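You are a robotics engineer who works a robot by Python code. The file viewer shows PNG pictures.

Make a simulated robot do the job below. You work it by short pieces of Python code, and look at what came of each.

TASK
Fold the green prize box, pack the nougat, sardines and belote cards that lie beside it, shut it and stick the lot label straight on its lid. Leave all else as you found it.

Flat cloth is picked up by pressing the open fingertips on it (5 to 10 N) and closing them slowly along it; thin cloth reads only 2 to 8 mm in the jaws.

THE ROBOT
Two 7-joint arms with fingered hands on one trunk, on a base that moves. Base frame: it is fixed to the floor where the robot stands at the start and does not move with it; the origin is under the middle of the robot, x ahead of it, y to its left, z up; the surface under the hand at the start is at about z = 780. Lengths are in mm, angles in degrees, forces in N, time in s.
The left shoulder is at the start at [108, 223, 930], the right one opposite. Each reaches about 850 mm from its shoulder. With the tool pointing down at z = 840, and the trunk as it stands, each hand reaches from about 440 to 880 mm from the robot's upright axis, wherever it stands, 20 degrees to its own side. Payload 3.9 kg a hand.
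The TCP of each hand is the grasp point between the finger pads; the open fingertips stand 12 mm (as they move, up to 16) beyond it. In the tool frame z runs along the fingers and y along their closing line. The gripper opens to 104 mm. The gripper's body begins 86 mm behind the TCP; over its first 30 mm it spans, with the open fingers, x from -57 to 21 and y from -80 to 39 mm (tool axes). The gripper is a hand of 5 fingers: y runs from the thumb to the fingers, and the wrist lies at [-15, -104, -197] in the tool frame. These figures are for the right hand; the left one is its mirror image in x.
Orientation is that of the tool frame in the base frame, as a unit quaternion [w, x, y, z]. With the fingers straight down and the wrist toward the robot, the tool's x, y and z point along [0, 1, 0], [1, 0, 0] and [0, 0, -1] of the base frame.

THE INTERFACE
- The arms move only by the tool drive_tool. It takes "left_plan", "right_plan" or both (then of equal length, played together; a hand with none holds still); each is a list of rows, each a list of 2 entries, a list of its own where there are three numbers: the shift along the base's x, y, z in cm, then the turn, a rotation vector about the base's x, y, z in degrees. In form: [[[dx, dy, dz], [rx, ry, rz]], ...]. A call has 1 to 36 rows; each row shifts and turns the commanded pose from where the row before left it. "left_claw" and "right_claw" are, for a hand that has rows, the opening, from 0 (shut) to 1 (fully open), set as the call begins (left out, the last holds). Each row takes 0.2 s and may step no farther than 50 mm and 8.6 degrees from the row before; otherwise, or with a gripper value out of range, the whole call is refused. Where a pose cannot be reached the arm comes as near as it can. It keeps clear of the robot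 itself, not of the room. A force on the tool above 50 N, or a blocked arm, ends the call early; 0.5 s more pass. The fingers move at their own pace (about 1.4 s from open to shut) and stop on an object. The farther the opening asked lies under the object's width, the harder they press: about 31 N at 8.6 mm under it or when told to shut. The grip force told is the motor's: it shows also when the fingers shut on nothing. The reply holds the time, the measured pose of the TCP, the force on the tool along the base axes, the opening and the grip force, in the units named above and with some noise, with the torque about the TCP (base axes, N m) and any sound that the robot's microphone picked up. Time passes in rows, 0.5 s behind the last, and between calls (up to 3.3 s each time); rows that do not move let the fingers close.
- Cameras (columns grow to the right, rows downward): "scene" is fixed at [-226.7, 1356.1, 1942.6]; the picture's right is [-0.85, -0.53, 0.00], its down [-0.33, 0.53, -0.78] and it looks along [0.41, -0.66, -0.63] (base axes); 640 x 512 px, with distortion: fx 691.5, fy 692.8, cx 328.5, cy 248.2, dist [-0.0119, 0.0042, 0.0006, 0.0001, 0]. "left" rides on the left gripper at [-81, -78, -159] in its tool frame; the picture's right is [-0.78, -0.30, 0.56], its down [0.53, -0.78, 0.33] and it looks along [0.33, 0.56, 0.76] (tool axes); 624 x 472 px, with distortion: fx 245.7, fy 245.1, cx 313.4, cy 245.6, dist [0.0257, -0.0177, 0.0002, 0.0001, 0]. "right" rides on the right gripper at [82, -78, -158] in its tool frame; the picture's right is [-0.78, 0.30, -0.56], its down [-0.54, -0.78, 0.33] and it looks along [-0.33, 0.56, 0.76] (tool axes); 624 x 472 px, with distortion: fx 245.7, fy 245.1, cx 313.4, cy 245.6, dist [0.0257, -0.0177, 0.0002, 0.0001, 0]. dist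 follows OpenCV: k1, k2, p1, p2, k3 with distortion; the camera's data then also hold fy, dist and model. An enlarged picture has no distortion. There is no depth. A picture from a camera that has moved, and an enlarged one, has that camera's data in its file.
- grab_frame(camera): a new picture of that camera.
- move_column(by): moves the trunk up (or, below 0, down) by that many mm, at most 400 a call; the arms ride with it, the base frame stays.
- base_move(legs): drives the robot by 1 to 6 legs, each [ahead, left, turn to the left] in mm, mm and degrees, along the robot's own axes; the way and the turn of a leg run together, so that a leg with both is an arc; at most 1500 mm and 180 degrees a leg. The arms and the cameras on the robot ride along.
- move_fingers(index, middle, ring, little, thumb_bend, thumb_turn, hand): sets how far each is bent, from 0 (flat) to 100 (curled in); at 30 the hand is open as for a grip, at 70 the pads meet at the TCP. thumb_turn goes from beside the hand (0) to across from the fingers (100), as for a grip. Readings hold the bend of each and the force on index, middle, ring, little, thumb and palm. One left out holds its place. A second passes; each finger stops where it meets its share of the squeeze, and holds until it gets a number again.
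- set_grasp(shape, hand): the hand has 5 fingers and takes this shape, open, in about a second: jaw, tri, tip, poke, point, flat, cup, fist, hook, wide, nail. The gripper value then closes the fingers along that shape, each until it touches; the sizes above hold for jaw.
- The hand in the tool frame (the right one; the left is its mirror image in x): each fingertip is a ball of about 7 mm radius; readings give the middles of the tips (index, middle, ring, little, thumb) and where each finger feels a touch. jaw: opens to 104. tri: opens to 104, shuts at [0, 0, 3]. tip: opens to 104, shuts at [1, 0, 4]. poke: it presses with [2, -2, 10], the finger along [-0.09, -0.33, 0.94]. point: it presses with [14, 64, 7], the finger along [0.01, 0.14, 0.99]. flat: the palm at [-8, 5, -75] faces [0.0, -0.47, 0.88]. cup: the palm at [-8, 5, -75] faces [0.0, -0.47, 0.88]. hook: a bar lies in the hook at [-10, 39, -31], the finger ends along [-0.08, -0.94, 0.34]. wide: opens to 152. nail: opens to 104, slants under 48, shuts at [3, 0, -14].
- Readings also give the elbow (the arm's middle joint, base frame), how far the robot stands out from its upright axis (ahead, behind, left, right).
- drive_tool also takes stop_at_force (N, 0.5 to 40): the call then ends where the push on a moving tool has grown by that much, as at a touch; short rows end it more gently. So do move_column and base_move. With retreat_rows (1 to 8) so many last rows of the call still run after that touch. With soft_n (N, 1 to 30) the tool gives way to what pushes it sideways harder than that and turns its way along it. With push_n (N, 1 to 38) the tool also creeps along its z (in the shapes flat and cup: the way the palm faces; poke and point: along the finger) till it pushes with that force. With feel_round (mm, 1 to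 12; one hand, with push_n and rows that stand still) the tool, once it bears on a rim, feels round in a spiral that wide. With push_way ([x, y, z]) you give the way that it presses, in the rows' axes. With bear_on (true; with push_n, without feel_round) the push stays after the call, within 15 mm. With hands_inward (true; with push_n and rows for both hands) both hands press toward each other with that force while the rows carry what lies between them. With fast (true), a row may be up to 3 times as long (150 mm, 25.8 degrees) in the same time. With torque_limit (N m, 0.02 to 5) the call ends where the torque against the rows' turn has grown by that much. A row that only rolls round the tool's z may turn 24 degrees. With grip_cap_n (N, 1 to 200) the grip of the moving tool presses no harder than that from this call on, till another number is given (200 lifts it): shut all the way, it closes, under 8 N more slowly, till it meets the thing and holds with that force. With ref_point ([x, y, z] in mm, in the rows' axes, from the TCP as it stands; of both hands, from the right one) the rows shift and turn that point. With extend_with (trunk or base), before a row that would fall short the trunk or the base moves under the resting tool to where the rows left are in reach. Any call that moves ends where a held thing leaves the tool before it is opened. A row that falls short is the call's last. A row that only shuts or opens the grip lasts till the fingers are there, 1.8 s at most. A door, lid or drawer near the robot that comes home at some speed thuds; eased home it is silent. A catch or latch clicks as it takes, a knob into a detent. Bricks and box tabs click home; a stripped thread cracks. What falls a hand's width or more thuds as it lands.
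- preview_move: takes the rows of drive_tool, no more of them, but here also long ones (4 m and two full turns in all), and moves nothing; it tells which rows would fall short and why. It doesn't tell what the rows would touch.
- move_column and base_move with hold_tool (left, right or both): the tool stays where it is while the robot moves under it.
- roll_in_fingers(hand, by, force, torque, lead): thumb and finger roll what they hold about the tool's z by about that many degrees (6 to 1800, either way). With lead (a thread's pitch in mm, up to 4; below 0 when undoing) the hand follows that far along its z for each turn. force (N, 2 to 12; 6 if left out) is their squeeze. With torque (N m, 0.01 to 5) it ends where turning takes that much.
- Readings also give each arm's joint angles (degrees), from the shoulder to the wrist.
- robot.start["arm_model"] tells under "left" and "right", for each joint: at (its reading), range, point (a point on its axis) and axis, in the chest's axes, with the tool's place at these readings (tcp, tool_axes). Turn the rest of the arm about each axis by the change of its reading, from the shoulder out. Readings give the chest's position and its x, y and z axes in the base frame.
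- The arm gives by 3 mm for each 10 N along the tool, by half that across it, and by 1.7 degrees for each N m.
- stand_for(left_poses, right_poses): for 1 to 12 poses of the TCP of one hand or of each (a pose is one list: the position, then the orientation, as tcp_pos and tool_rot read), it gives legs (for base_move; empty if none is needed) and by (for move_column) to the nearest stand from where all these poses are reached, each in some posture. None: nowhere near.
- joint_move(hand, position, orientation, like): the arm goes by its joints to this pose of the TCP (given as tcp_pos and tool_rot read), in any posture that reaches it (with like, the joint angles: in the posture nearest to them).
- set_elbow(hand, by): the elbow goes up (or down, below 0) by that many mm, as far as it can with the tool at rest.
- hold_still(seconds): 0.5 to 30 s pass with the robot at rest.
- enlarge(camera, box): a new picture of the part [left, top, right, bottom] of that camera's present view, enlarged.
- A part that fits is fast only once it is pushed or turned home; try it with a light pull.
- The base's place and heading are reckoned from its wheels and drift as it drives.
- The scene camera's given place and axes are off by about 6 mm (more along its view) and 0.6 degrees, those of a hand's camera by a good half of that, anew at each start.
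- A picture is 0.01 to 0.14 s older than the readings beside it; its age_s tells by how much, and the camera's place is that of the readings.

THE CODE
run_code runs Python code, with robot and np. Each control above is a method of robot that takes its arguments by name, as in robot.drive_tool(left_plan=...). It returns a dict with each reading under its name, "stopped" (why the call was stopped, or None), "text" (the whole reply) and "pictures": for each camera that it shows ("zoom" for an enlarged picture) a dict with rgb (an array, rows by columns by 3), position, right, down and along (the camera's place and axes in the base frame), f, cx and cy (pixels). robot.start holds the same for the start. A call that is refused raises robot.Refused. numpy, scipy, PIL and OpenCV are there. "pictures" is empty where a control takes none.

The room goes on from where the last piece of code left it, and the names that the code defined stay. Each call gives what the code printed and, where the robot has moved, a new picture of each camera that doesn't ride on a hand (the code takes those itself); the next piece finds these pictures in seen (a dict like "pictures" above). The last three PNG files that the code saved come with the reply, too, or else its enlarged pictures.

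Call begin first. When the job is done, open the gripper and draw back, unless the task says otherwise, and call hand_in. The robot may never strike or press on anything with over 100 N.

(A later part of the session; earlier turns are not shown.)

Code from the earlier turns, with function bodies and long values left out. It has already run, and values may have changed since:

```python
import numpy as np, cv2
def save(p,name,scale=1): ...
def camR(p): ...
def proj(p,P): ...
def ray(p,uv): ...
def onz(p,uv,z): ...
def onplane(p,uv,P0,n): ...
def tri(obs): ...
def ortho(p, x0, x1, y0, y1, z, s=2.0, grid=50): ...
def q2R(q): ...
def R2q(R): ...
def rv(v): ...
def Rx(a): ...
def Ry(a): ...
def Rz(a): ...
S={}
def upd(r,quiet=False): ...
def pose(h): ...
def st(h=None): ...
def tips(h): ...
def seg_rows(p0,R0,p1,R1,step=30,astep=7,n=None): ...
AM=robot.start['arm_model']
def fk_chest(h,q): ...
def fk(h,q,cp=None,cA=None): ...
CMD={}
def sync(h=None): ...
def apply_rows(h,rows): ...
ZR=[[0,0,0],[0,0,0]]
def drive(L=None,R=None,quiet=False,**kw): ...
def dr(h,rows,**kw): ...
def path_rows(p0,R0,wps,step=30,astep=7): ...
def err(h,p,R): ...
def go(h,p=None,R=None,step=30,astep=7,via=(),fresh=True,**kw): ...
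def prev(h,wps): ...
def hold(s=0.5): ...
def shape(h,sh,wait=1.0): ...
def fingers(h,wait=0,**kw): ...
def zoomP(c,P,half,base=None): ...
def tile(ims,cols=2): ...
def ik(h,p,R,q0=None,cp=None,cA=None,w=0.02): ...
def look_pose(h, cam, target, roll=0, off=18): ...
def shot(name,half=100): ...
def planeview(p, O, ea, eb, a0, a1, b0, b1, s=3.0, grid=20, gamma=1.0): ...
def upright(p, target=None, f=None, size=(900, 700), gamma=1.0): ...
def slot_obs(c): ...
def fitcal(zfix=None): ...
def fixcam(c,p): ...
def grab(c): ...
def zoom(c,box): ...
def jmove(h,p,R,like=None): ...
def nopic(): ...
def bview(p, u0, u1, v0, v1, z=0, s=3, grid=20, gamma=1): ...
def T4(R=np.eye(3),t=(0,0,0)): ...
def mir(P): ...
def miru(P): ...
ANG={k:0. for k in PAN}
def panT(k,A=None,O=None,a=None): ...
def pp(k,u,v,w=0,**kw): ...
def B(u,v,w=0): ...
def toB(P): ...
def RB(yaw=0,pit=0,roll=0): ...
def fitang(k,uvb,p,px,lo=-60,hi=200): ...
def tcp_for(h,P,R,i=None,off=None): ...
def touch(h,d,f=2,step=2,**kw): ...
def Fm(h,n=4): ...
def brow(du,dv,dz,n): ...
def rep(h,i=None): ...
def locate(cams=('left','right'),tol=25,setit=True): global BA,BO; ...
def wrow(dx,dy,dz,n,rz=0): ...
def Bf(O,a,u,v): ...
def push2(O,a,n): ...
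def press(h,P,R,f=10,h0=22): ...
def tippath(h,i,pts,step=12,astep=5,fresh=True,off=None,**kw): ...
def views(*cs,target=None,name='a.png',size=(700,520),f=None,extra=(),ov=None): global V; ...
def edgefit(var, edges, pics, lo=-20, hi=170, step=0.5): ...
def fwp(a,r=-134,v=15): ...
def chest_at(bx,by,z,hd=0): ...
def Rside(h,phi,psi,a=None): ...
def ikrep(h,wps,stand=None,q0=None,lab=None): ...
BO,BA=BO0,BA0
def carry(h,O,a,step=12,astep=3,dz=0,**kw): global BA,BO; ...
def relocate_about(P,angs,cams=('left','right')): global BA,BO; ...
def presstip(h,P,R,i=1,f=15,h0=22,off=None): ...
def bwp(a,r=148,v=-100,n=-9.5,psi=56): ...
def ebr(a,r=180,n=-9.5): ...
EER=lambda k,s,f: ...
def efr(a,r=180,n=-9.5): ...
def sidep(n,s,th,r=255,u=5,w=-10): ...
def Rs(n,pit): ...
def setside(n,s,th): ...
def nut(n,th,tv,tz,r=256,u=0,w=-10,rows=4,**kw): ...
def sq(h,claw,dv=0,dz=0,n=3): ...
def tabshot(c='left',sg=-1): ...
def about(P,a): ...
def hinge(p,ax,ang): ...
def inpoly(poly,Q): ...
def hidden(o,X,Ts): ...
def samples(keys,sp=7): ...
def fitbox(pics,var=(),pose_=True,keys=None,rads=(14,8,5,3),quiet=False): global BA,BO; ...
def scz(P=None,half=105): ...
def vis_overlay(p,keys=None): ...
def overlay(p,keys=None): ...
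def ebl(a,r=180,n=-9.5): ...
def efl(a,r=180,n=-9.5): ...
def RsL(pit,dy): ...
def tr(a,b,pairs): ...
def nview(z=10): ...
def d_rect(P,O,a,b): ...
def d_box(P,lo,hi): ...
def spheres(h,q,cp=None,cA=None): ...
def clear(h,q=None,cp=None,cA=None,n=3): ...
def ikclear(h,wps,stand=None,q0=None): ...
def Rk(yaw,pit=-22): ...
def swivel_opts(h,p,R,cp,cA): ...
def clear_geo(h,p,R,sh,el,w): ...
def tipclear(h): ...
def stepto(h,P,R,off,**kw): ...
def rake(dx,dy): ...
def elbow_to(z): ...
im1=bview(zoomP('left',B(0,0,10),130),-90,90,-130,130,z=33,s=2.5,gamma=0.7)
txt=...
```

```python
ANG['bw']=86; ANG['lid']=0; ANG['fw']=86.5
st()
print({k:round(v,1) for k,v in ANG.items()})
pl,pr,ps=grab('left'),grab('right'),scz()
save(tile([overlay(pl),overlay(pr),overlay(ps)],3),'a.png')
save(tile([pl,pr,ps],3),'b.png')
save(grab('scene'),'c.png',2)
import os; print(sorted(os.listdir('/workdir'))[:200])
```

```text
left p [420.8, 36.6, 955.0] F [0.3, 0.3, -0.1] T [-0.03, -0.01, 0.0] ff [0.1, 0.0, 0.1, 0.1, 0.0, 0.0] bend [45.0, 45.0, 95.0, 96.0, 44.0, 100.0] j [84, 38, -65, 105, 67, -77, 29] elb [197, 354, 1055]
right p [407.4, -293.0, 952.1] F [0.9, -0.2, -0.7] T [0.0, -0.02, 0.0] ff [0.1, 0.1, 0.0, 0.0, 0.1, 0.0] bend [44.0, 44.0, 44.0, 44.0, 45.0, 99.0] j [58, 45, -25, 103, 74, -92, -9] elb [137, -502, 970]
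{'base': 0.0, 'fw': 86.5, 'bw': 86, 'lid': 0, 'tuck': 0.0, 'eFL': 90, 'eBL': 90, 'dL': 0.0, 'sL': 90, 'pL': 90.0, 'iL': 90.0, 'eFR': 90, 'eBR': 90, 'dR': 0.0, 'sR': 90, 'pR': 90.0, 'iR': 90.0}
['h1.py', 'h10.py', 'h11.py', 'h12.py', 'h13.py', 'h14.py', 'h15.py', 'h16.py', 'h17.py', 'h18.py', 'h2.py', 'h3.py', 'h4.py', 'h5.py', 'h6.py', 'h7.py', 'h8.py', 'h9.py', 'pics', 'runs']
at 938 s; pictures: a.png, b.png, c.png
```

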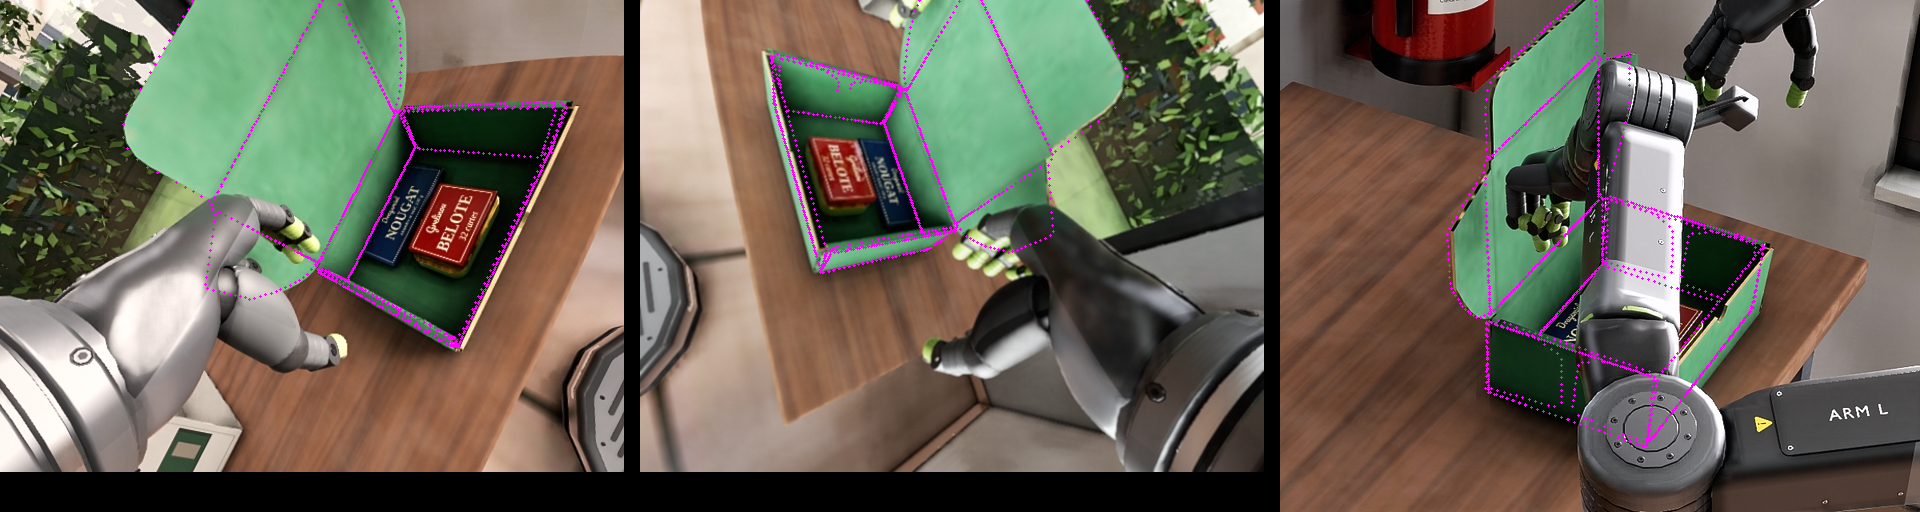

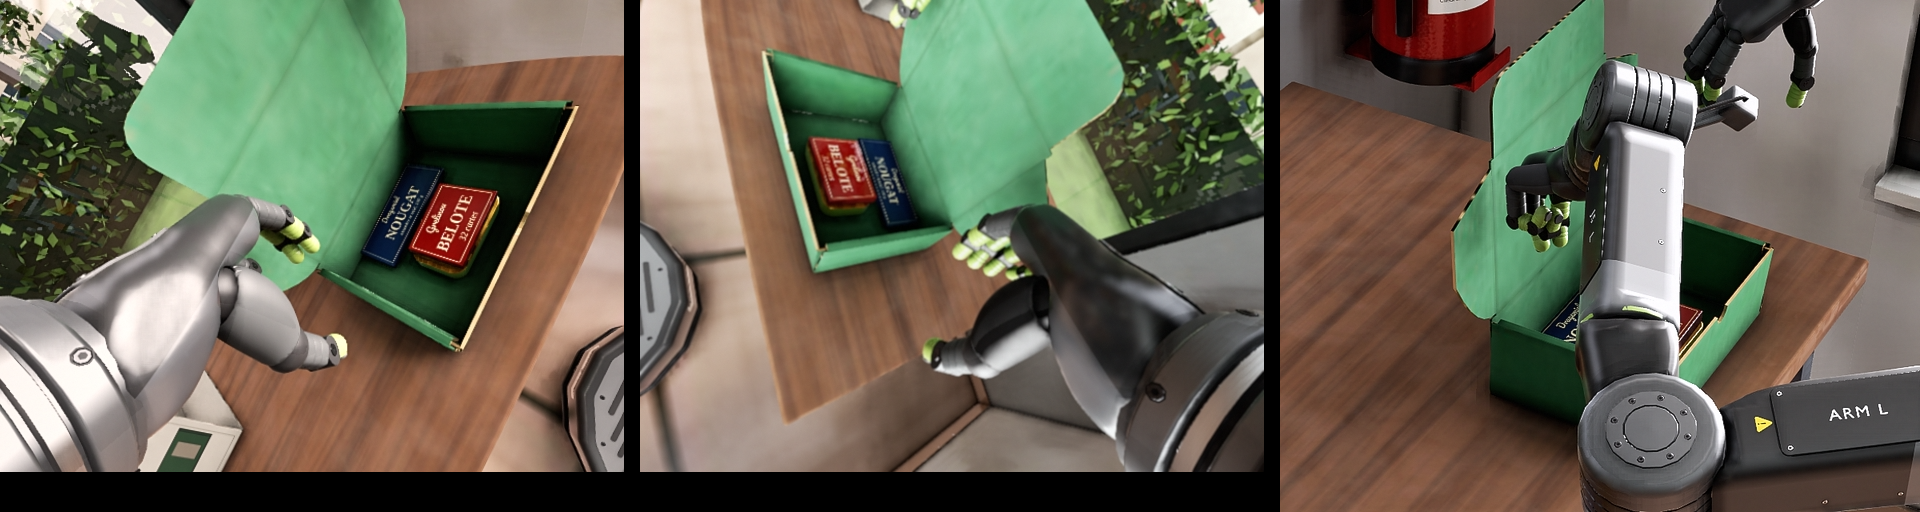

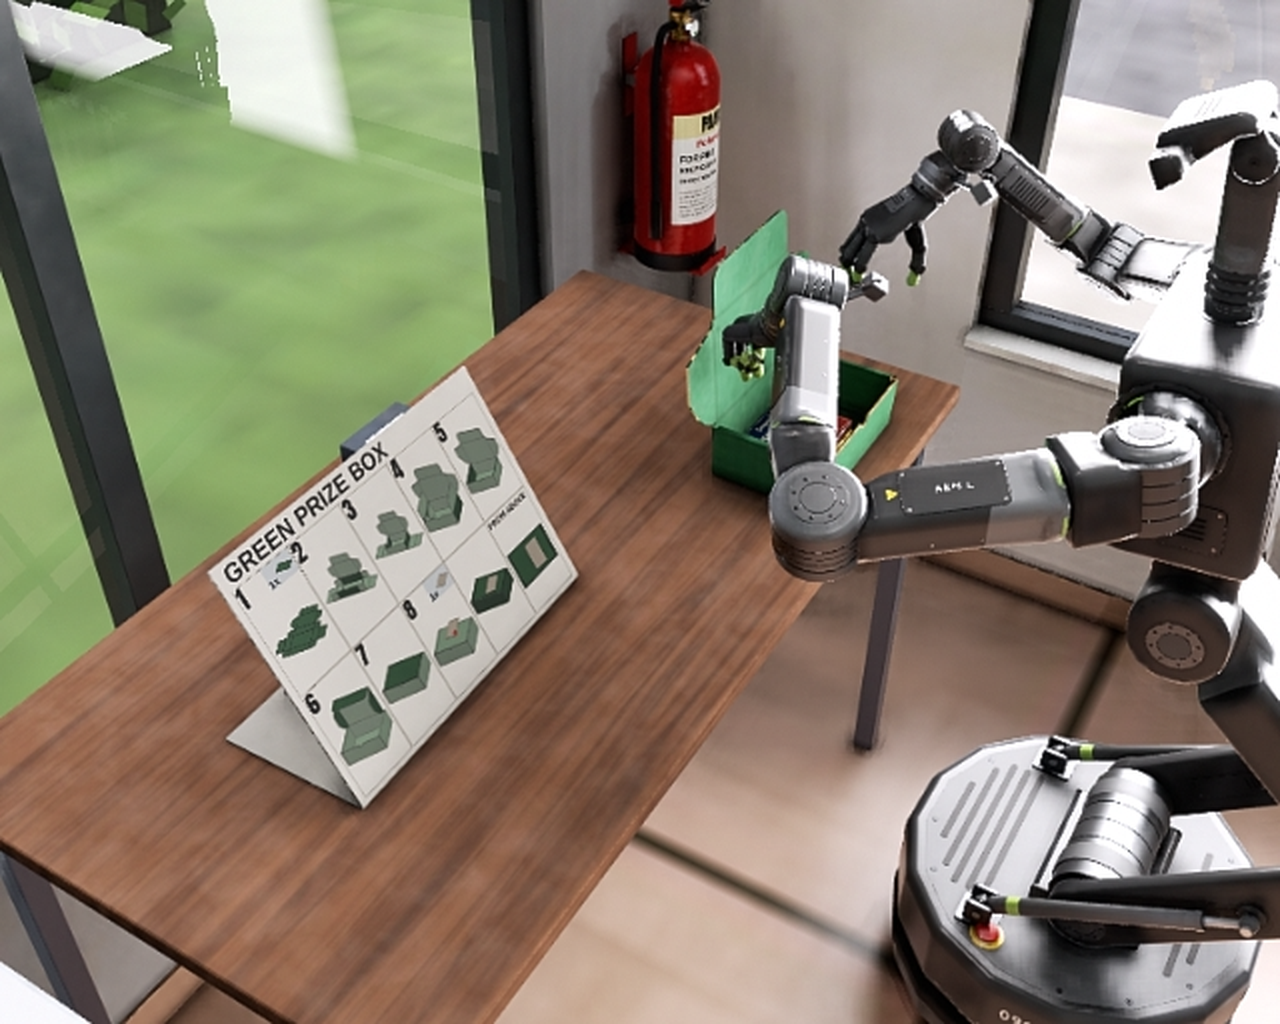

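```python
zl=[zoom('left',[100,0,620,393]),zoom('right',[100,0,520,318]),scz()]
fitbox(zl,var=('fw','lid'))
fitbox(zl,var=('fw','lid','tuck','dL','dR'),rads=(6,4,3))
save(tile([overlay(z) for z in zl],3),'a.png')
save(tile([zoom('scene',[140,310,240,390]),zoom('scene',[200,240,300,320])],2),'b.png',1.5)
```

```text
fit [425.2 -93.7] 1.6 {'fw': 84.5, 'lid': 1.5} n 1056 med 1.07
fit [425.3 -93.5] 1.7 {'fw': 84.3, 'lid': 1.2, 'tuck': 0.2, 'dL': 3.2, 'dR': 4.5} n 1064 med 1.07
at 938 s; pictures: a.png, b.png
```

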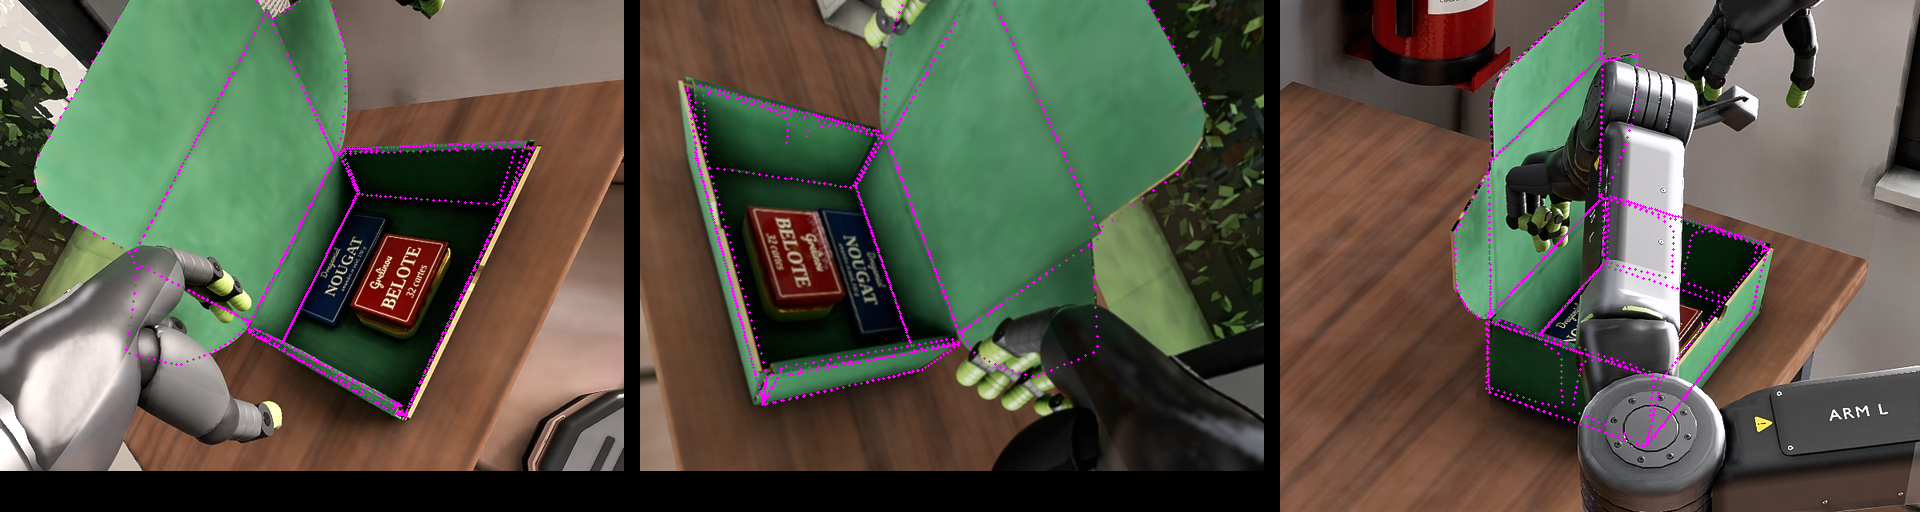

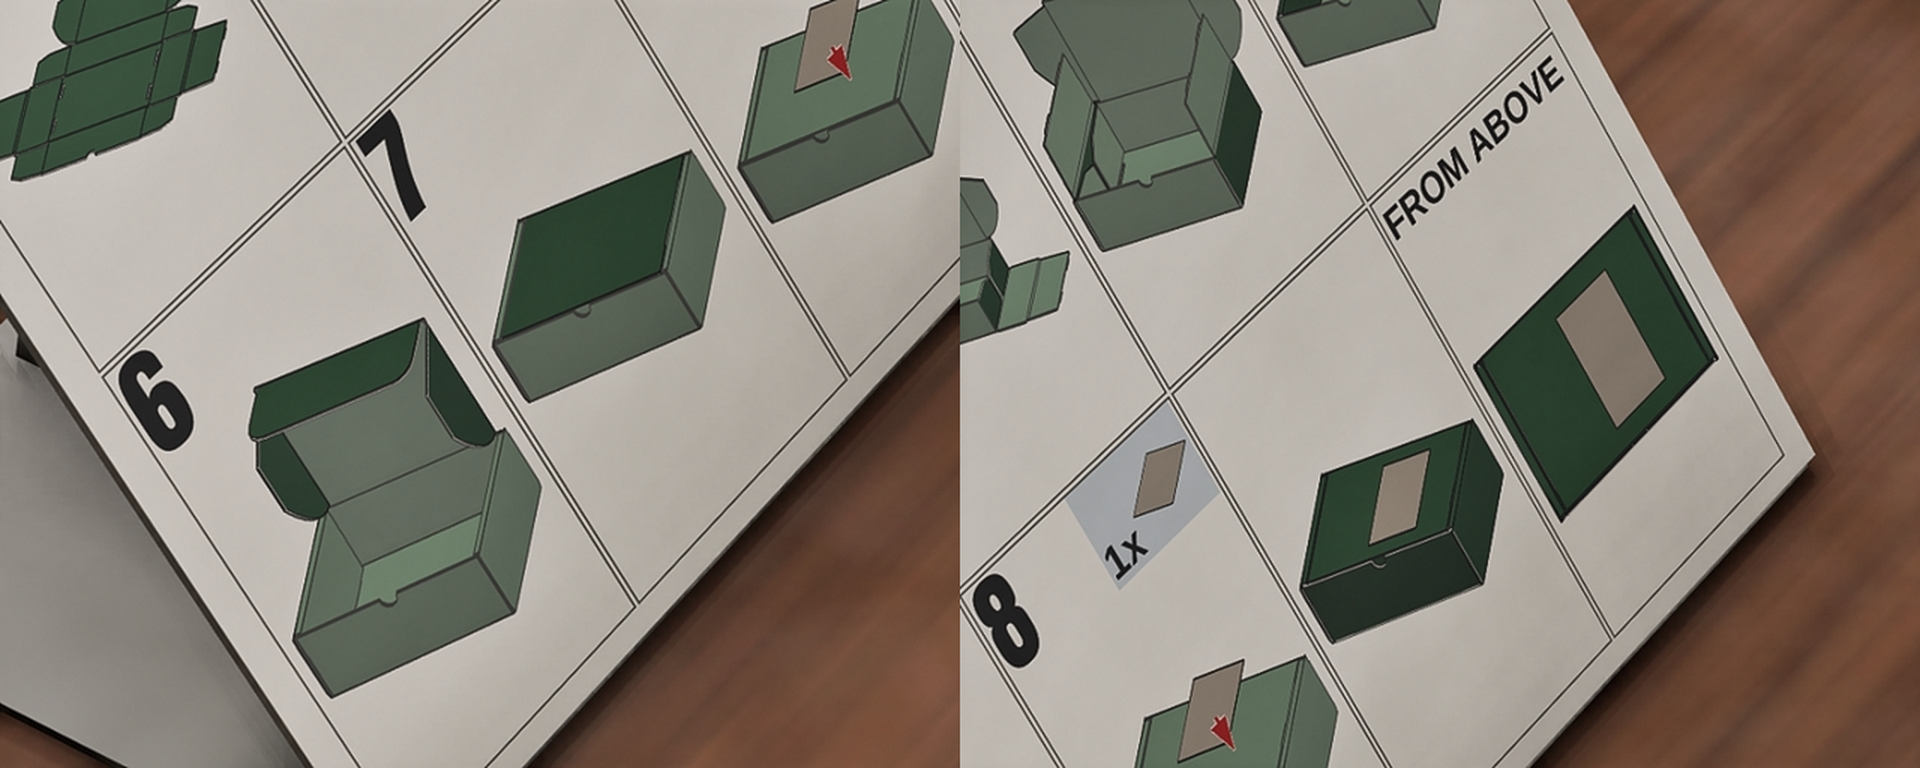

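```python
ANG['dL']=ANG['dR']=2; ANG['tuck']=0
def dustpose(n,th,psi,tilt=0,s=103,r=53,back=0,**kw):
    sg=1 if n=='L' else -1
    A=dict(ANG); A.update(kw); A['d'+n]=psi; T=panT('d'+n,A)[:3,:3]
    z=-T@np.array([0,sg,0.]); y=-T@np.array([0,0,1.]); es=T@np.array([1.,0,0])
    z=np.cos(np.radians(tilt))*z-np.sin(np.radians(tilt))*es
    R=np.c_[np.cross(y,z),y,z]
    P=pp('d'+n,155.5+s,sg*(110+r),-1.5,**dict(kw,**{'d'+n:th}))
    return P-R@np.array([0,0,3.5+back]),R
print(AM['right']['range'])
for tilt in (0,20,35):
  print('tilt',tilt)
  for h,n in(('right','R'),('left','L')):
    wps=[dustpose(n,0,12,tilt,back=50),dustpose(n,0,12,tilt)]+[dustpose(n,t,12+t*60/95,tilt) for t in (30,60,95)]
    ikclear(h,wps)
```

```text
[[-66.0, 170.0], [-23.0, 147.0], [-147.0, 147.0], [2.0, 144.0], [-164.0, 164.0], [-115.0, 115.0], [-172.0, 172.0]]
tilt 0
  0 [35, 25, 8, 81, 90, -59, 31] err 0 0 elb [94, -419, 849] [(108, 'table', 'fore'), (636, 'disp', 'palm'), (675, 'board', 'palm')]
  1 [35, 21, 4, 84, 85, -55, 35] err 0 0 elb [100, -397, 842] [(85, 'table', 'fore'), (588, 'disp', 'palm'), (626, 'board', 'palm')]
  2 [23, 7, 11, 107, 51, -50, 54] err 0 0 elb [50, -325, 796] [(85, 'table', 'fore'), (606, 'disp', 'palm'), (622, 'board', 'palm')]
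  3 [18, -16, 12, 120, 17, -47, 59] err 0 0 elb [15, -193, 794] [(110, 'table', 'fore'), (589, 'board', 'palm'), (606, 'disp', 'palm')]
  4 [12, -21, -8, 119, -46, -40, 107] err 0 0 elb [-17, -160, 799] [(122, 'table', 'fore'), (514, 'board', 'flange'), (576, 'disp', 'palm')]
  0 [34, 40, -21, 94, 97, -27, 44] err 0 0 elb [64, 371, 883] [(102, 'table', 'fore'), (116, 'board', 'palm'), (187, 'strut', 'palm')]
  1 [37, 35, -26, 94, 84, -25, 54] err 0 0 elb [86, 347, 876] [(94, 'table', 'fore'), (148, 'board', 'palm'), (222, 'strut', 'flange')]
  2 [21, 7, -4, 112, 30, -41, 75] err 0 0 elb [33, 207, 792] [(93, 'table', 'fore'), (187, 'board', 'palm'), (259, 'strut', 'palm')]
  3 [13, -20, -3, 120, -7, -40, 76] err 0 0 elb [-13, 52, 798] [(120, 'table', 'fore'), (237, 'board', 'palm'), (310, 'strut', 'palm')]
  4 [13, -21, -23, 111, -69, -50, 127] err 0 0 elb [-13, 41, 802] [(124, 'table', 'fore'), (296, 'board', 'palm'), (371, 'strut', 'palm')]
tilt 20
  0 [42, 31, 1, 86, 76, -67, 40] err 0 0 elb [117, -450, 886] [(145, 'table', 'elbow'), (635, 'disp', 'palm'), (671, 'board', 'palm')]
  1 [41, 27, -3, 88, 70, -63, 43] err 0 0 elb [120, -427, 873] [(123, 'table', 'fore'), (587, 'disp', 'palm'), (622, 'board', 'palm')]
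  2 [31, 18, 2, 110, 39, -65, 66] err 0 0 elb [82, -384, 826] [(114, 'table', 'fore'), (606, 'disp', 'palm'), (624, 'board', 'palm')]
  3 [26, 4, -2, 123, 4, -71, 81] err 0 0 elb [64, -304, 799] [(123, 'table', 'fore'), (595, 'board', 'palm'), (608, 'disp', 'palm')]
  4 [25, -9, -17, 121, -39, -77, 98] err 0 0 elb [56, -221, 802] [(130, 'table', 'fore'), (524, 'board', 'flange'), (580, 'disp', 'palm')]
  0 [53, 52, -41, 98, 79, -34, 67] err 0 0 elb [93, 418, 968] [(131, 'board', 'palm'), (170, 'table', 'palm'), (185, 'strut', 'palm')]
  1 [53, 45, -42, 97, 67, -34, 74] err 0 0 elb [114, 390, 948] [(150, 'board', 'palm'), (152, 'table', 'palm'), (220, 'strut', 'palm')]
  2 [39, 35, -29, 115, 23, -55, 105] err 0 0 elb [93, 345, 879] [(138, 'table', 'fore'), (194, 'board', 'palm'), (259, 'strut', 'palm')]
  3 [37, 21, -34, 123, -8, -79, 118] err 0 0 elb [103, 272, 843] [(115, 'table', 'elbow'), (248, 'board', 'palm'), (312, 'strut', 'palm')]
  4 [41, 4, -45, 113, -37, -100, 127] err 0 0 elb [132, 177, 842] [(88, 'table', 'elbow'), (308, 'board', 'palm'), (370, 'strut', 'palm')]
tilt 35
  0 [51, 34, -7, 88, 66, -75, 44] err 0 0 elb [141, -460, 919] [(152, 'table', 'elbow'), (626, 'disp', 'palm'), (656, 'board', 'palm')]
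  1 [48, 30, -10, 90, 61, -71, 46] err 0 0 elb [141, -440, 902] [(132, 'table', 'elbow'), (581, 'disp', 'palm'), (613, 'board', 'palm')]
  2 [40, 26, -8, 110, 35, -77, 71] err 0 0 elb [115, -420, 864] [(124, 'table', 'elbow'), (599, 'disp', 'palm'), (615, 'board', 'palm')]
  3 [38, 18, -15, 121, 7, -89, 89] err 0 0 elb [116, -375, 844] [(104, 'table', 'elbow'), (587, 'board', 'cam'), (601, 'disp', 'palm')]
  4 [42, 7, -29, 118, -24, -105, 104] err 0 0 elb [141, -308, 847] [(82, 'table', 'elbow'), (523, 'board', 'flange'), (575, 'disp', 'palm')]
  0 [65, 50, -46, 98, 70, -50, 71] err 0 0 elb [123, 410, 998] [(147, 'board', 'palm'), (193, 'strut', 'palm'), (198, 'table', 'elbow')]
  1 [63, 45, -48, 98, 62, -49, 76] err 0 0 elb [139, 387, 980] [(158, 'board', 'palm'), (174, 'table', 'elbow'), (221, 'strut', 'palm')]
  2 [57, 41, -45, 114, 31, -68, 107] err 0 0 elb [136, 371, 950] [(151, 'table', 'elbow'), (202, 'board', 'palm'), (260, 'strut', 'palm')]
  3 [58, 30, -50, 119, 10, -94, 124] err 0 0 elb [167, 316, 931] [(118, 'table', 'elbow'), (256, 'board', 'palm'), (314, 'strut', 'palm')]
  4 [50, 2, -43, 110, -27, -113, 116] err 0 0 elb [167, 163, 873] [(75, 'table', 'elbow'), (312, 'board', 'palm'), (369, 'strut', 'palm')]
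at 938 s; pictures: none, as the robot has not moved
```

```python
def go2(wL,wR,step=25,astep=6,fresh=True,**kw):
    if fresh: sync()
    rl=[];rr=[]; (pl,Rl),(pr,Rr)=CMD['left'],CMD['right']
    for (p1,R1),(p2,R2) in zip(wL,wR):
        p1=pl if p1 is None else p1; R1=Rl if R1 is None else R1; p2=pr if p2 is None else p2; R2=Rr if R2 is None else R2
        n=max(len(seg_rows(pl,Rl,p1,R1,step,astep)),len(seg_rows(pr,Rr,p2,R2,step,astep)))
        rl+=seg_rows(pl,Rl,p1,R1,n=n); rr+=seg_rows(pr,Rr,p2,R2,n=n); pl,Rl,pr,Rr=np.array(p1,float),R1,np.array(p2,float),R2
    r=drive(L=rl,R=rr,**kw)
    if not r.get('stopped'):
        for h in('left','right'):
            e=err(h,*CMD[h])
            if np.linalg.norm(e[0])>3 or np.linalg.norm(e[1])>2: print('  err',h,e)
    return r
TI=15
aL,aR=dustpose('L',2,10,TI,back=60),dustpose('R',2,10,TI,back=60)
shape('right','tri',0)
r=go2([(B(-5,200,195),RB(-50,-15)),(B(20,250,195),aL[1]),aL],[(B(-20,-230,190),RB(55,-15)),(B(20,-255,195),aR[1]),aR],left_claw=0.45,right_claw=0.45)
st(); print(clear('left'))
print(toB(tips('left')).round(),toB(tips('right')).round())
views('left','right','scene',target=B(80,0,150),ov=[],size=(640,512))
```

```text
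left p [496.7, 130.1, 977.0] F [-0.4, -0.1, 0.0] T [0.02, 0.01, -0.01] ff [0.1, 0.0, 0.0, 0.1, 0.1, 0.0] bend [52.0, 52.0, 95.0, 96.0, 52.0, 100.0] j [60, 58, -54, 97, 98, -22, 56] elb [88, 439, 1002]
right p [508.4, -314.3, 979.6] F [0.3, 0.8, -0.3] T [0.0, 0.01, 0.04] ff [0.0, 0.0, 0.1, 0.1, 0.0, 0.0] bend [52.0, 52.0, 95.0, 96.0, 52.0, 100.0] j [41, 38, -4, 84, 90, -59, 37] elb [100, -480, 896]
[(124, 'board', 'palm'), (162, 'table', 'palm'), (179, 'strut', 'palm')]
[[109. 220. 199.]
 [107. 225. 183.]
 [ 60. 279. 186.]
 [ 57. 288. 178.]
 [ 47. 213. 195.]] [[ 107. -223.  202.]
 [ 106. -227.  186.]
 [  58. -280.  188.]
 [  55. -289.  178.]
 [  47. -214.  198.]]
at 945 s; pictures: scene, a.png
```

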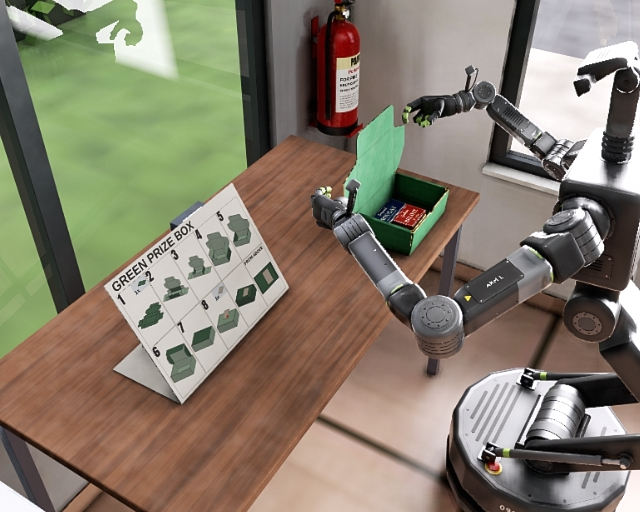

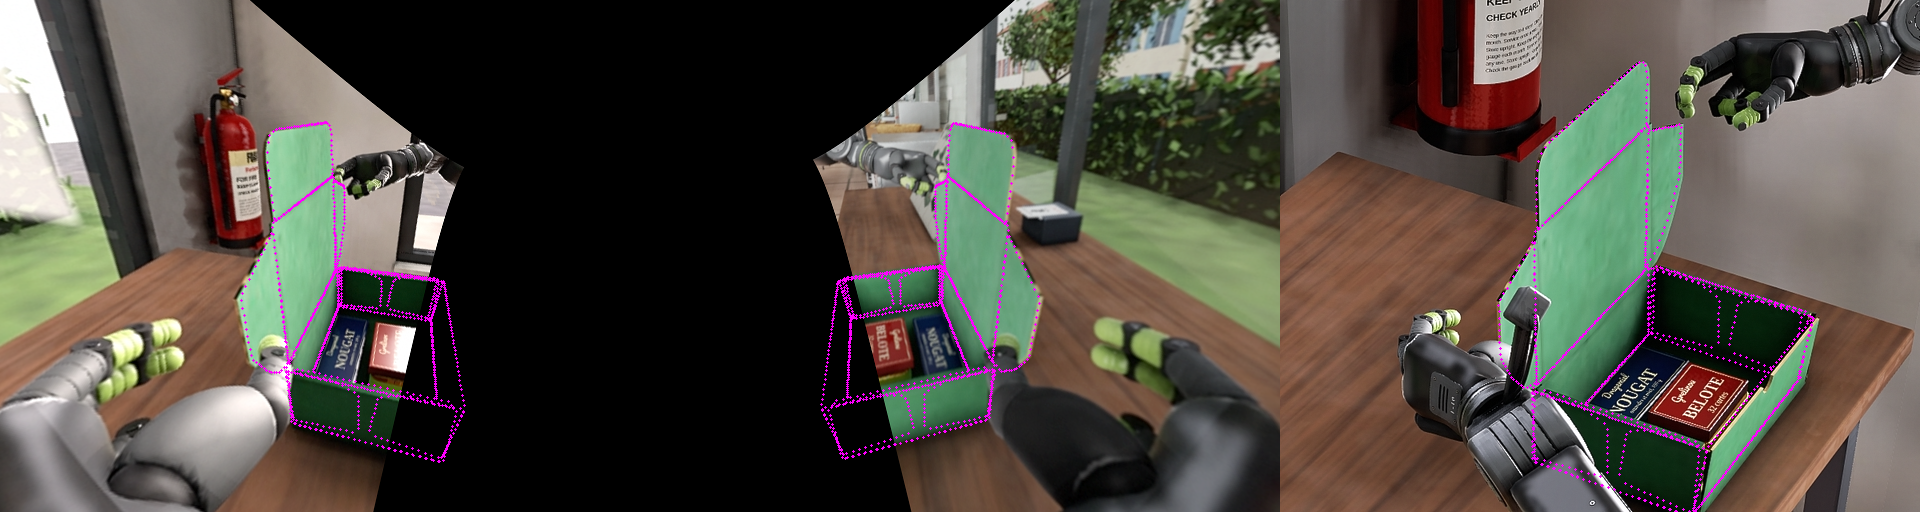

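```python
def pics3(P=None,half=130):
    P=B(40,0,130) if P is None else P
    return [zoomP('left',P,half),zoomP('right',P,half),scz(B(30,0,120))]
zl=pics3()
fitbox(zl,var=('fw','bw','lid','dL','dR','tuck'),rads=(6,4,3))
print('lid top',toB(pp('lid',309.5,0)).round(1),'flap edges',toB(pp('dL',255,177)).round(1),toB(pp('dR',255,-177)).round(1))
save(tile([overlay(z) for z in zl],3),'a.png')
```

```text
fit [422.6 -92.6] 2.3 {'fw': 85.2, 'bw': 88.4, 'lid': -3.6, 'dL': -1.2, 'dR': 2.3, 'tuck': 2.6} n 959 med 1.14
lid top [ 93.  -0. 229.] flap edges [ 89.5 177.  174.6] [  85.5 -176.9  174.9]
at 945 s; pictures: a.png
```

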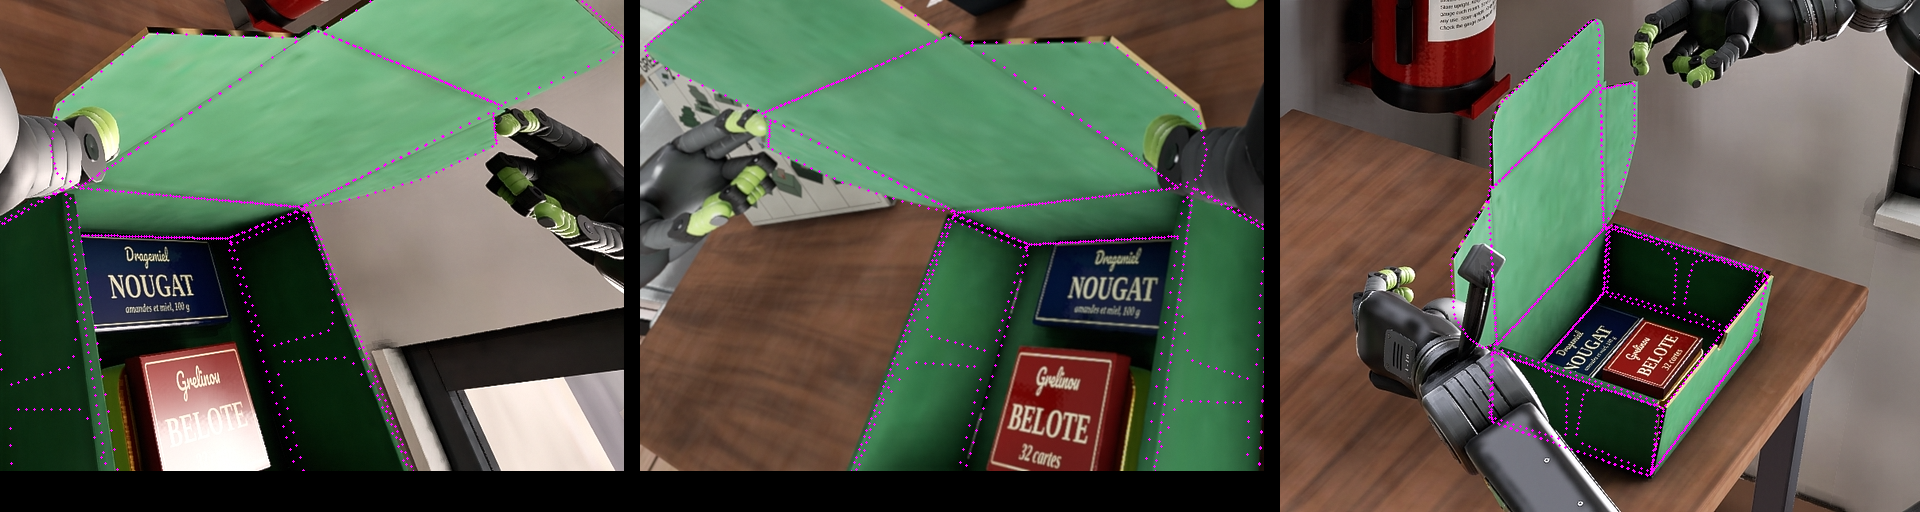

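```python
BO=np.array([423.3,-92.8,BO[2]]); BA=2.0; ANG.update(bw=87.5,lid=-2.2,dL=0,dR=0,tuck=1,fw=85)
go2([dustpose('L',1,10,TI,r=52)],[dustpose('R',1,10,TI,r=52)],step=15)
r=drive(L=[ZR]*8,R=[ZR]*8,left_claw=0,right_claw=0,grip_cap_n=15)
st(); print(S['left_opening'],S['right_opening'])
print(toB(tips('left'))[[0,1,4]].round(),toB(tips('right'))[[0,1,4]].round())
zl=pics3(); save(tile([overlay(z) for z in zl],3),'a.png')
```

```text
err left (array([-0.6,  1.8, -2.5]), array([-0.1, -0.2, -0.2]))
left p [505.6, 77.1, 959.0] F [1.4, -1.6, 1.6] T [0.0, -0.03, 0.0] ff [7.8, 6.7, 0.0, 0.0, 14.0, 0.0] bend [70.0, 71.0, 100.0, 100.0, 68.0, 100.0] j [63, 52, -61, 96, 80, -20, 74] elb [115, 417, 993]
right p [516.6, -254.2, 960.0] F [-0.3, 2.2, 0.8] T [0.0, -0.01, 0.0] ff [4.0, 9.6, 0.0, 0.1, 13.4, 0.0] bend [71.0, 71.0, 100.0, 100.0, 68.0, 100.0] j [41, 34, -10, 87, 82, -55, 43] elb [110, -454, 886]
0.0 0.2
[[ 92. 161. 183.]
 [ 91. 167. 166.]
 [ 79. 163. 177.]] [[  93. -158.  185.]
 [  91. -164.  170.]
 [  78. -159.  177.]]
at 951 s; pictures: scene, a.png
```

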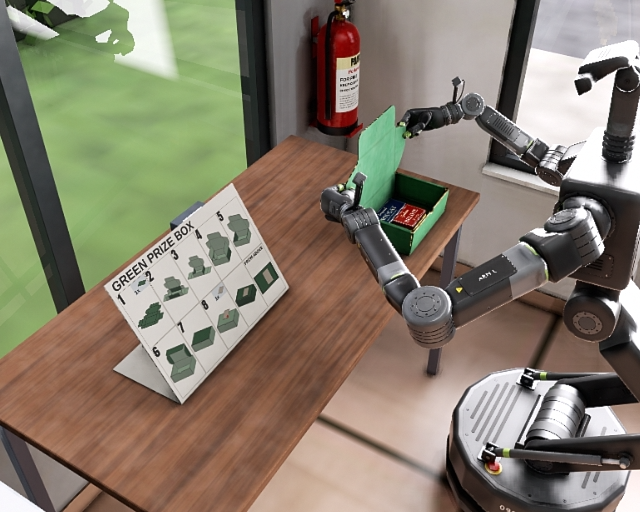

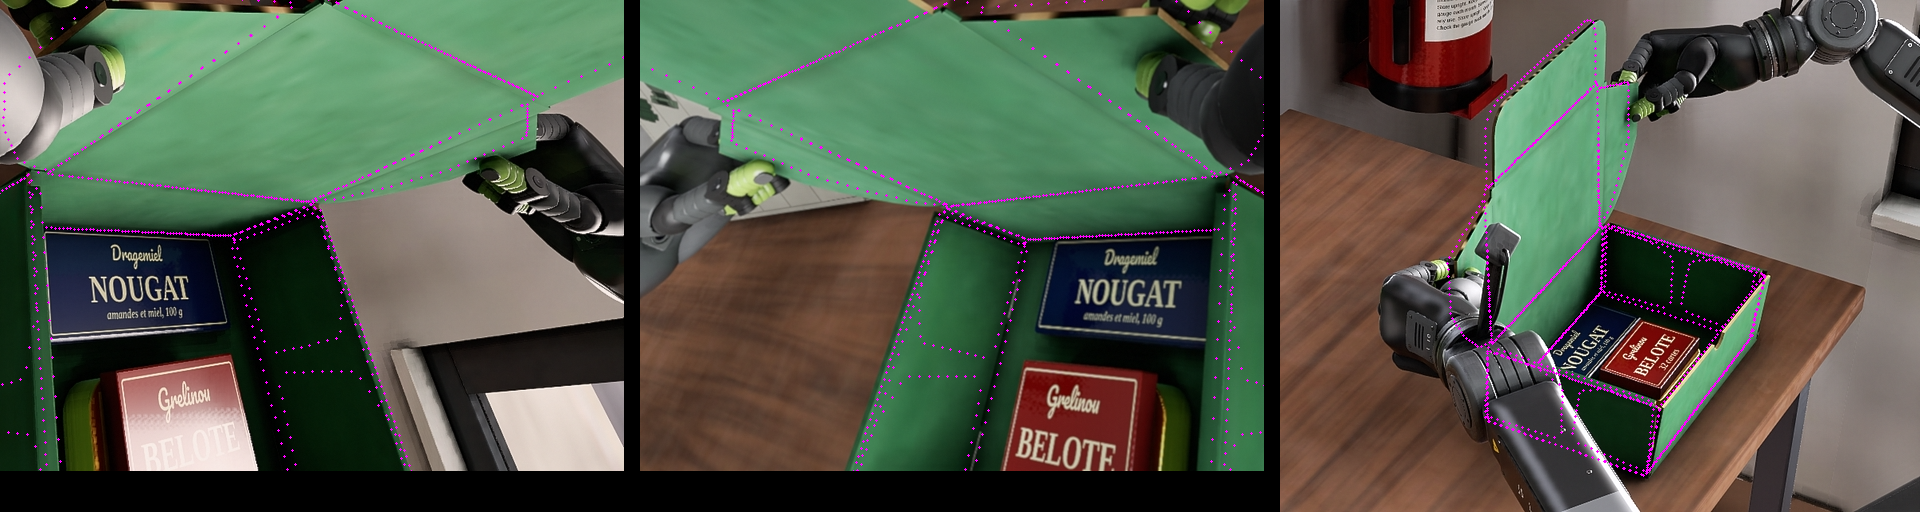

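```python
def dustgo(seq,r=52,**kw):
    return go2([dustpose('L',t,p,TI,r=r) for t,p in seq],[dustpose('R',t,p,TI,r=r) for t,p in seq],step=8,astep=4,fresh=False,**kw)
dustgo([(6,22),(12,30),(20,34),(27,37)])
st()
zl=pics3(B(50,0,150),150)
fitbox(zl,var=('lid','dL','dR'),pose_=False,rads=(25,14,8,4))
save(tile([overlay(z) for z in zl],3),'a.png')
```

```text
err left (array([-1.6,  3.1, -1.2]), array([0. , 0. , 0.1]))
  err right (array([-0.2, -3.2, -0.3]), array([-0.4, -0.1, -0.3]))
left p [480.9, 71.5, 962.4] F [0.5, 3.0, 0.7] T [-0.01, 0.04, -0.03] ff [8.8, 7.6, 0.0, 0.0, 14.6, 0.0] bend [70.0, 71.0, 100.0, 100.0, 69.0, 100.0] j [45, 42, -42, 118, 11, -56, 129] elb [99, 374, 913]
right p [493.4, -252.7, 963.3] F [0.4, -2.6, -2.4] T [-0.02, -0.04, 0.05] ff [4.0, 11.3, 0.1, 0.1, 14.2, 0.1] bend [71.0, 70.0, 100.0, 100.0, 68.0, 100.0] j [29, 29, -8, 114, 32, -55, 87] elb [67, -436, 845]
fit [423.3 -92.8] 2.0 {'lid': 0.6, 'dL': 24.0, 'dR': 29.5} n 559 med 1.99
at 953 s; pictures: scene, a.png
```

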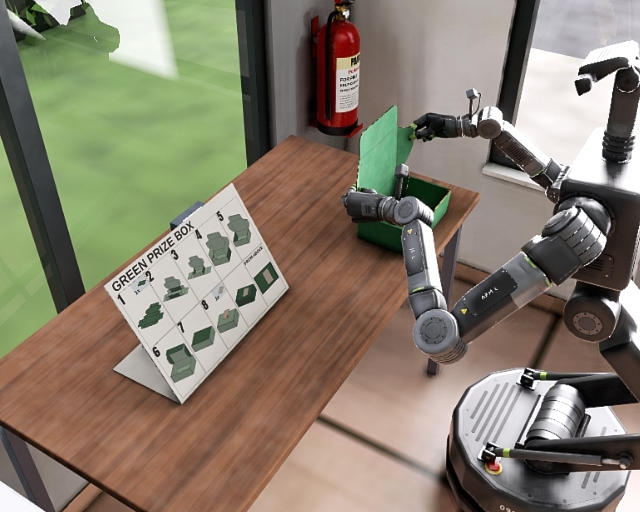

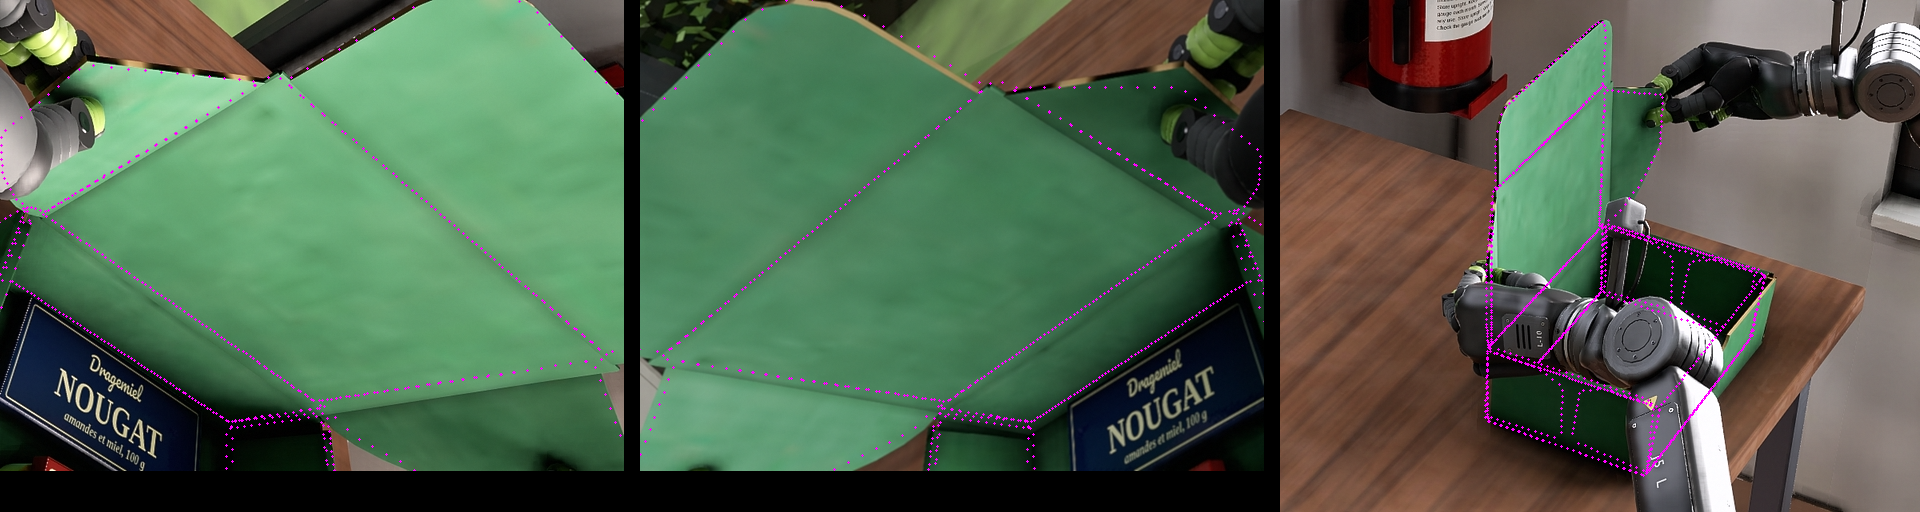

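```python
fitbox(zl,var=('lid','dL','dR'),rads=(10,6,4))
BO=np.array([420.5,-92.8,BO[2]]); BA=2.0; ANG['lid']=-1
print(prev('left',[dustpose('L',t,p,TI,r=52) for t,p in [(50,47),(70,56),(95,66)]]))
dustgo([(38,42),(50,47),(65,54)])
st()
zl=pics3(B(50,0,150),190)
fitbox(zl,var=('lid','dL','dR'),rads=(25,14,8,4))
save(tile([overlay(z) for z in zl],3),'a.png')
```

```text
fit [418.3 -92.8] 2.0 {'lid': -0.7, 'dL': 23.2, 'dR': 25.8} n 638 med 1.31
every row is in reach
left fingertips at the last pose, as now bent (base frame): [[457.0, 13.0, 972.0], [453.0, 16.0, 955.0], [384.0, 35.0, 963.0], [376.0, 38.0, 953.0], [450.0, 4.0, 965.0]]
  err left (array([-0.2,  4.4,  0.6]), array([-0.2, -0.3,  0.5]))
  err right (array([-1.2, -4.2, -0.4]), array([-0. , -0.1, -0.6]))
left p [454.0, 46.8, 965.3] F [-0.4, 3.8, 2.7] T [0.02, 0.01, 0.04] ff [11.0, 6.8, 0.0, 0.0, 14.5, 0.0] bend [70.0, 71.0, 100.0, 100.0, 69.0, 100.0] j [42, 27, -46, 124, -14, -83, 136] elb [119, 303, 867]
right p [462.4, -229.5, 964.3] F [-0.1, -3.7, -2.9] T [-0.07, 0.01, -0.02] ff [4.8, 12.6, 0.1, 0.0, 14.5, 0.0] bend [71.0, 71.0, 100.0, 100.0, 68.0, 100.0] j [24, 14, -11, 126, -3, -68, 100] elb [47, -353, 802]
fit [411.5 -90.3] 0.4 {'lid': -3.0, 'dL': 31.1, 'dR': 59.2} n 736 med 1.21
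at 955 s; pictures: scene, a.png
```

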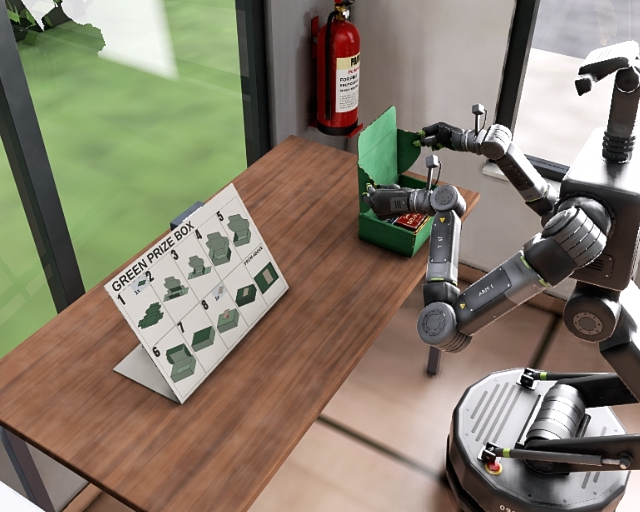

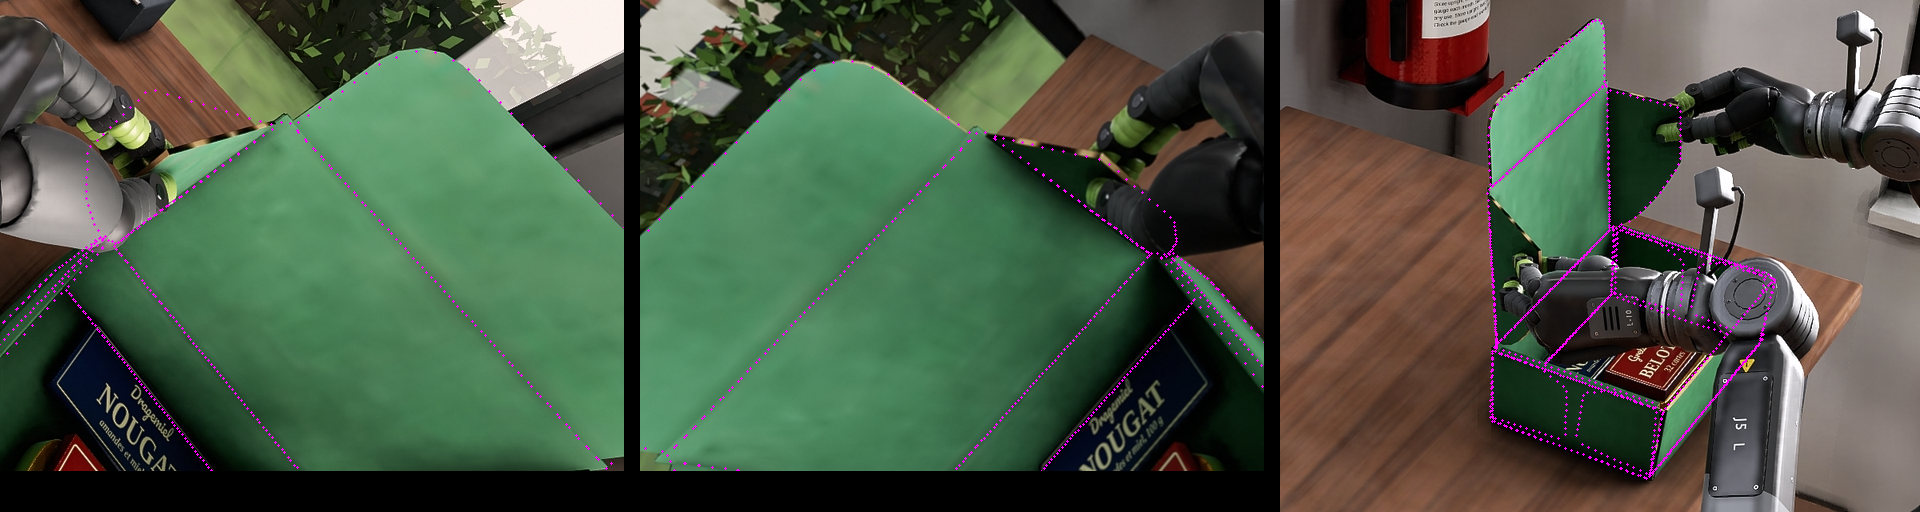

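```python
BO=np.array([416,-92.0,BO[2]]); BA=1.5; ANG['lid']=-1
dustgo([(75,58),(88,62),(100,66)],r=47)
st(); print(toB(tips('left'))[[0,1,4]].round(),toB(tips('right'))[[0,1,4]].round())
ANG.update(dL=93,dR=93); BO[0]=411
zl=pics3(B(50,0,150),230)
fitbox(zl,var=('lid','dL','dR'),rads=(12,8,4))
save(tile([overlay(z) for z in zl],3),'a.png')
```

```text
err left (array([-1.2,  7.6,  1. ]), array([-0.2, -0. ,  1.4]))
  err right (array([-3.1, -7. ,  2.3]), array([-0.3, -0.2, -1.3]))
left p [451.0, 19.8, 965.7] F [-1.0, 10.0, 1.4] T [0.07, 0.04, 0.45] ff [16.9, 12.8, 0.0, 0.0, 20.0, 0.0] bend [68.0, 71.0, 100.0, 100.0, 68.0, 100.0] j [45, 14, -52, 118, -29, -98, 137] elb [140, 236, 857]
right p [454.5, -201.2, 967.0] F [-0.9, -8.9, 2.2] T [-0.14, -0.07, -0.37] ff [7.0, 18.8, 0.0, 0.0, 17.1, 0.1] bend [70.0, 71.0, 100.0, 100.0, 68.0, 100.0] j [28, 10, -26, 125, -28, -80, 115] elb [68, -327, 808]
[[ 47. 112. 189.]
 [ 40. 115. 174.]
 [ 37. 100. 183.]] [[  43. -112.  192.]
 [  37. -113.  175.]
 [  35.  -99.  185.]]
fit [415.3 -91.4] 1.5 {'lid': -3.2, 'dL': 94.5, 'dR': 91.8} n 722 med 1.35
at 957 s; pictures: scene, a.png
```

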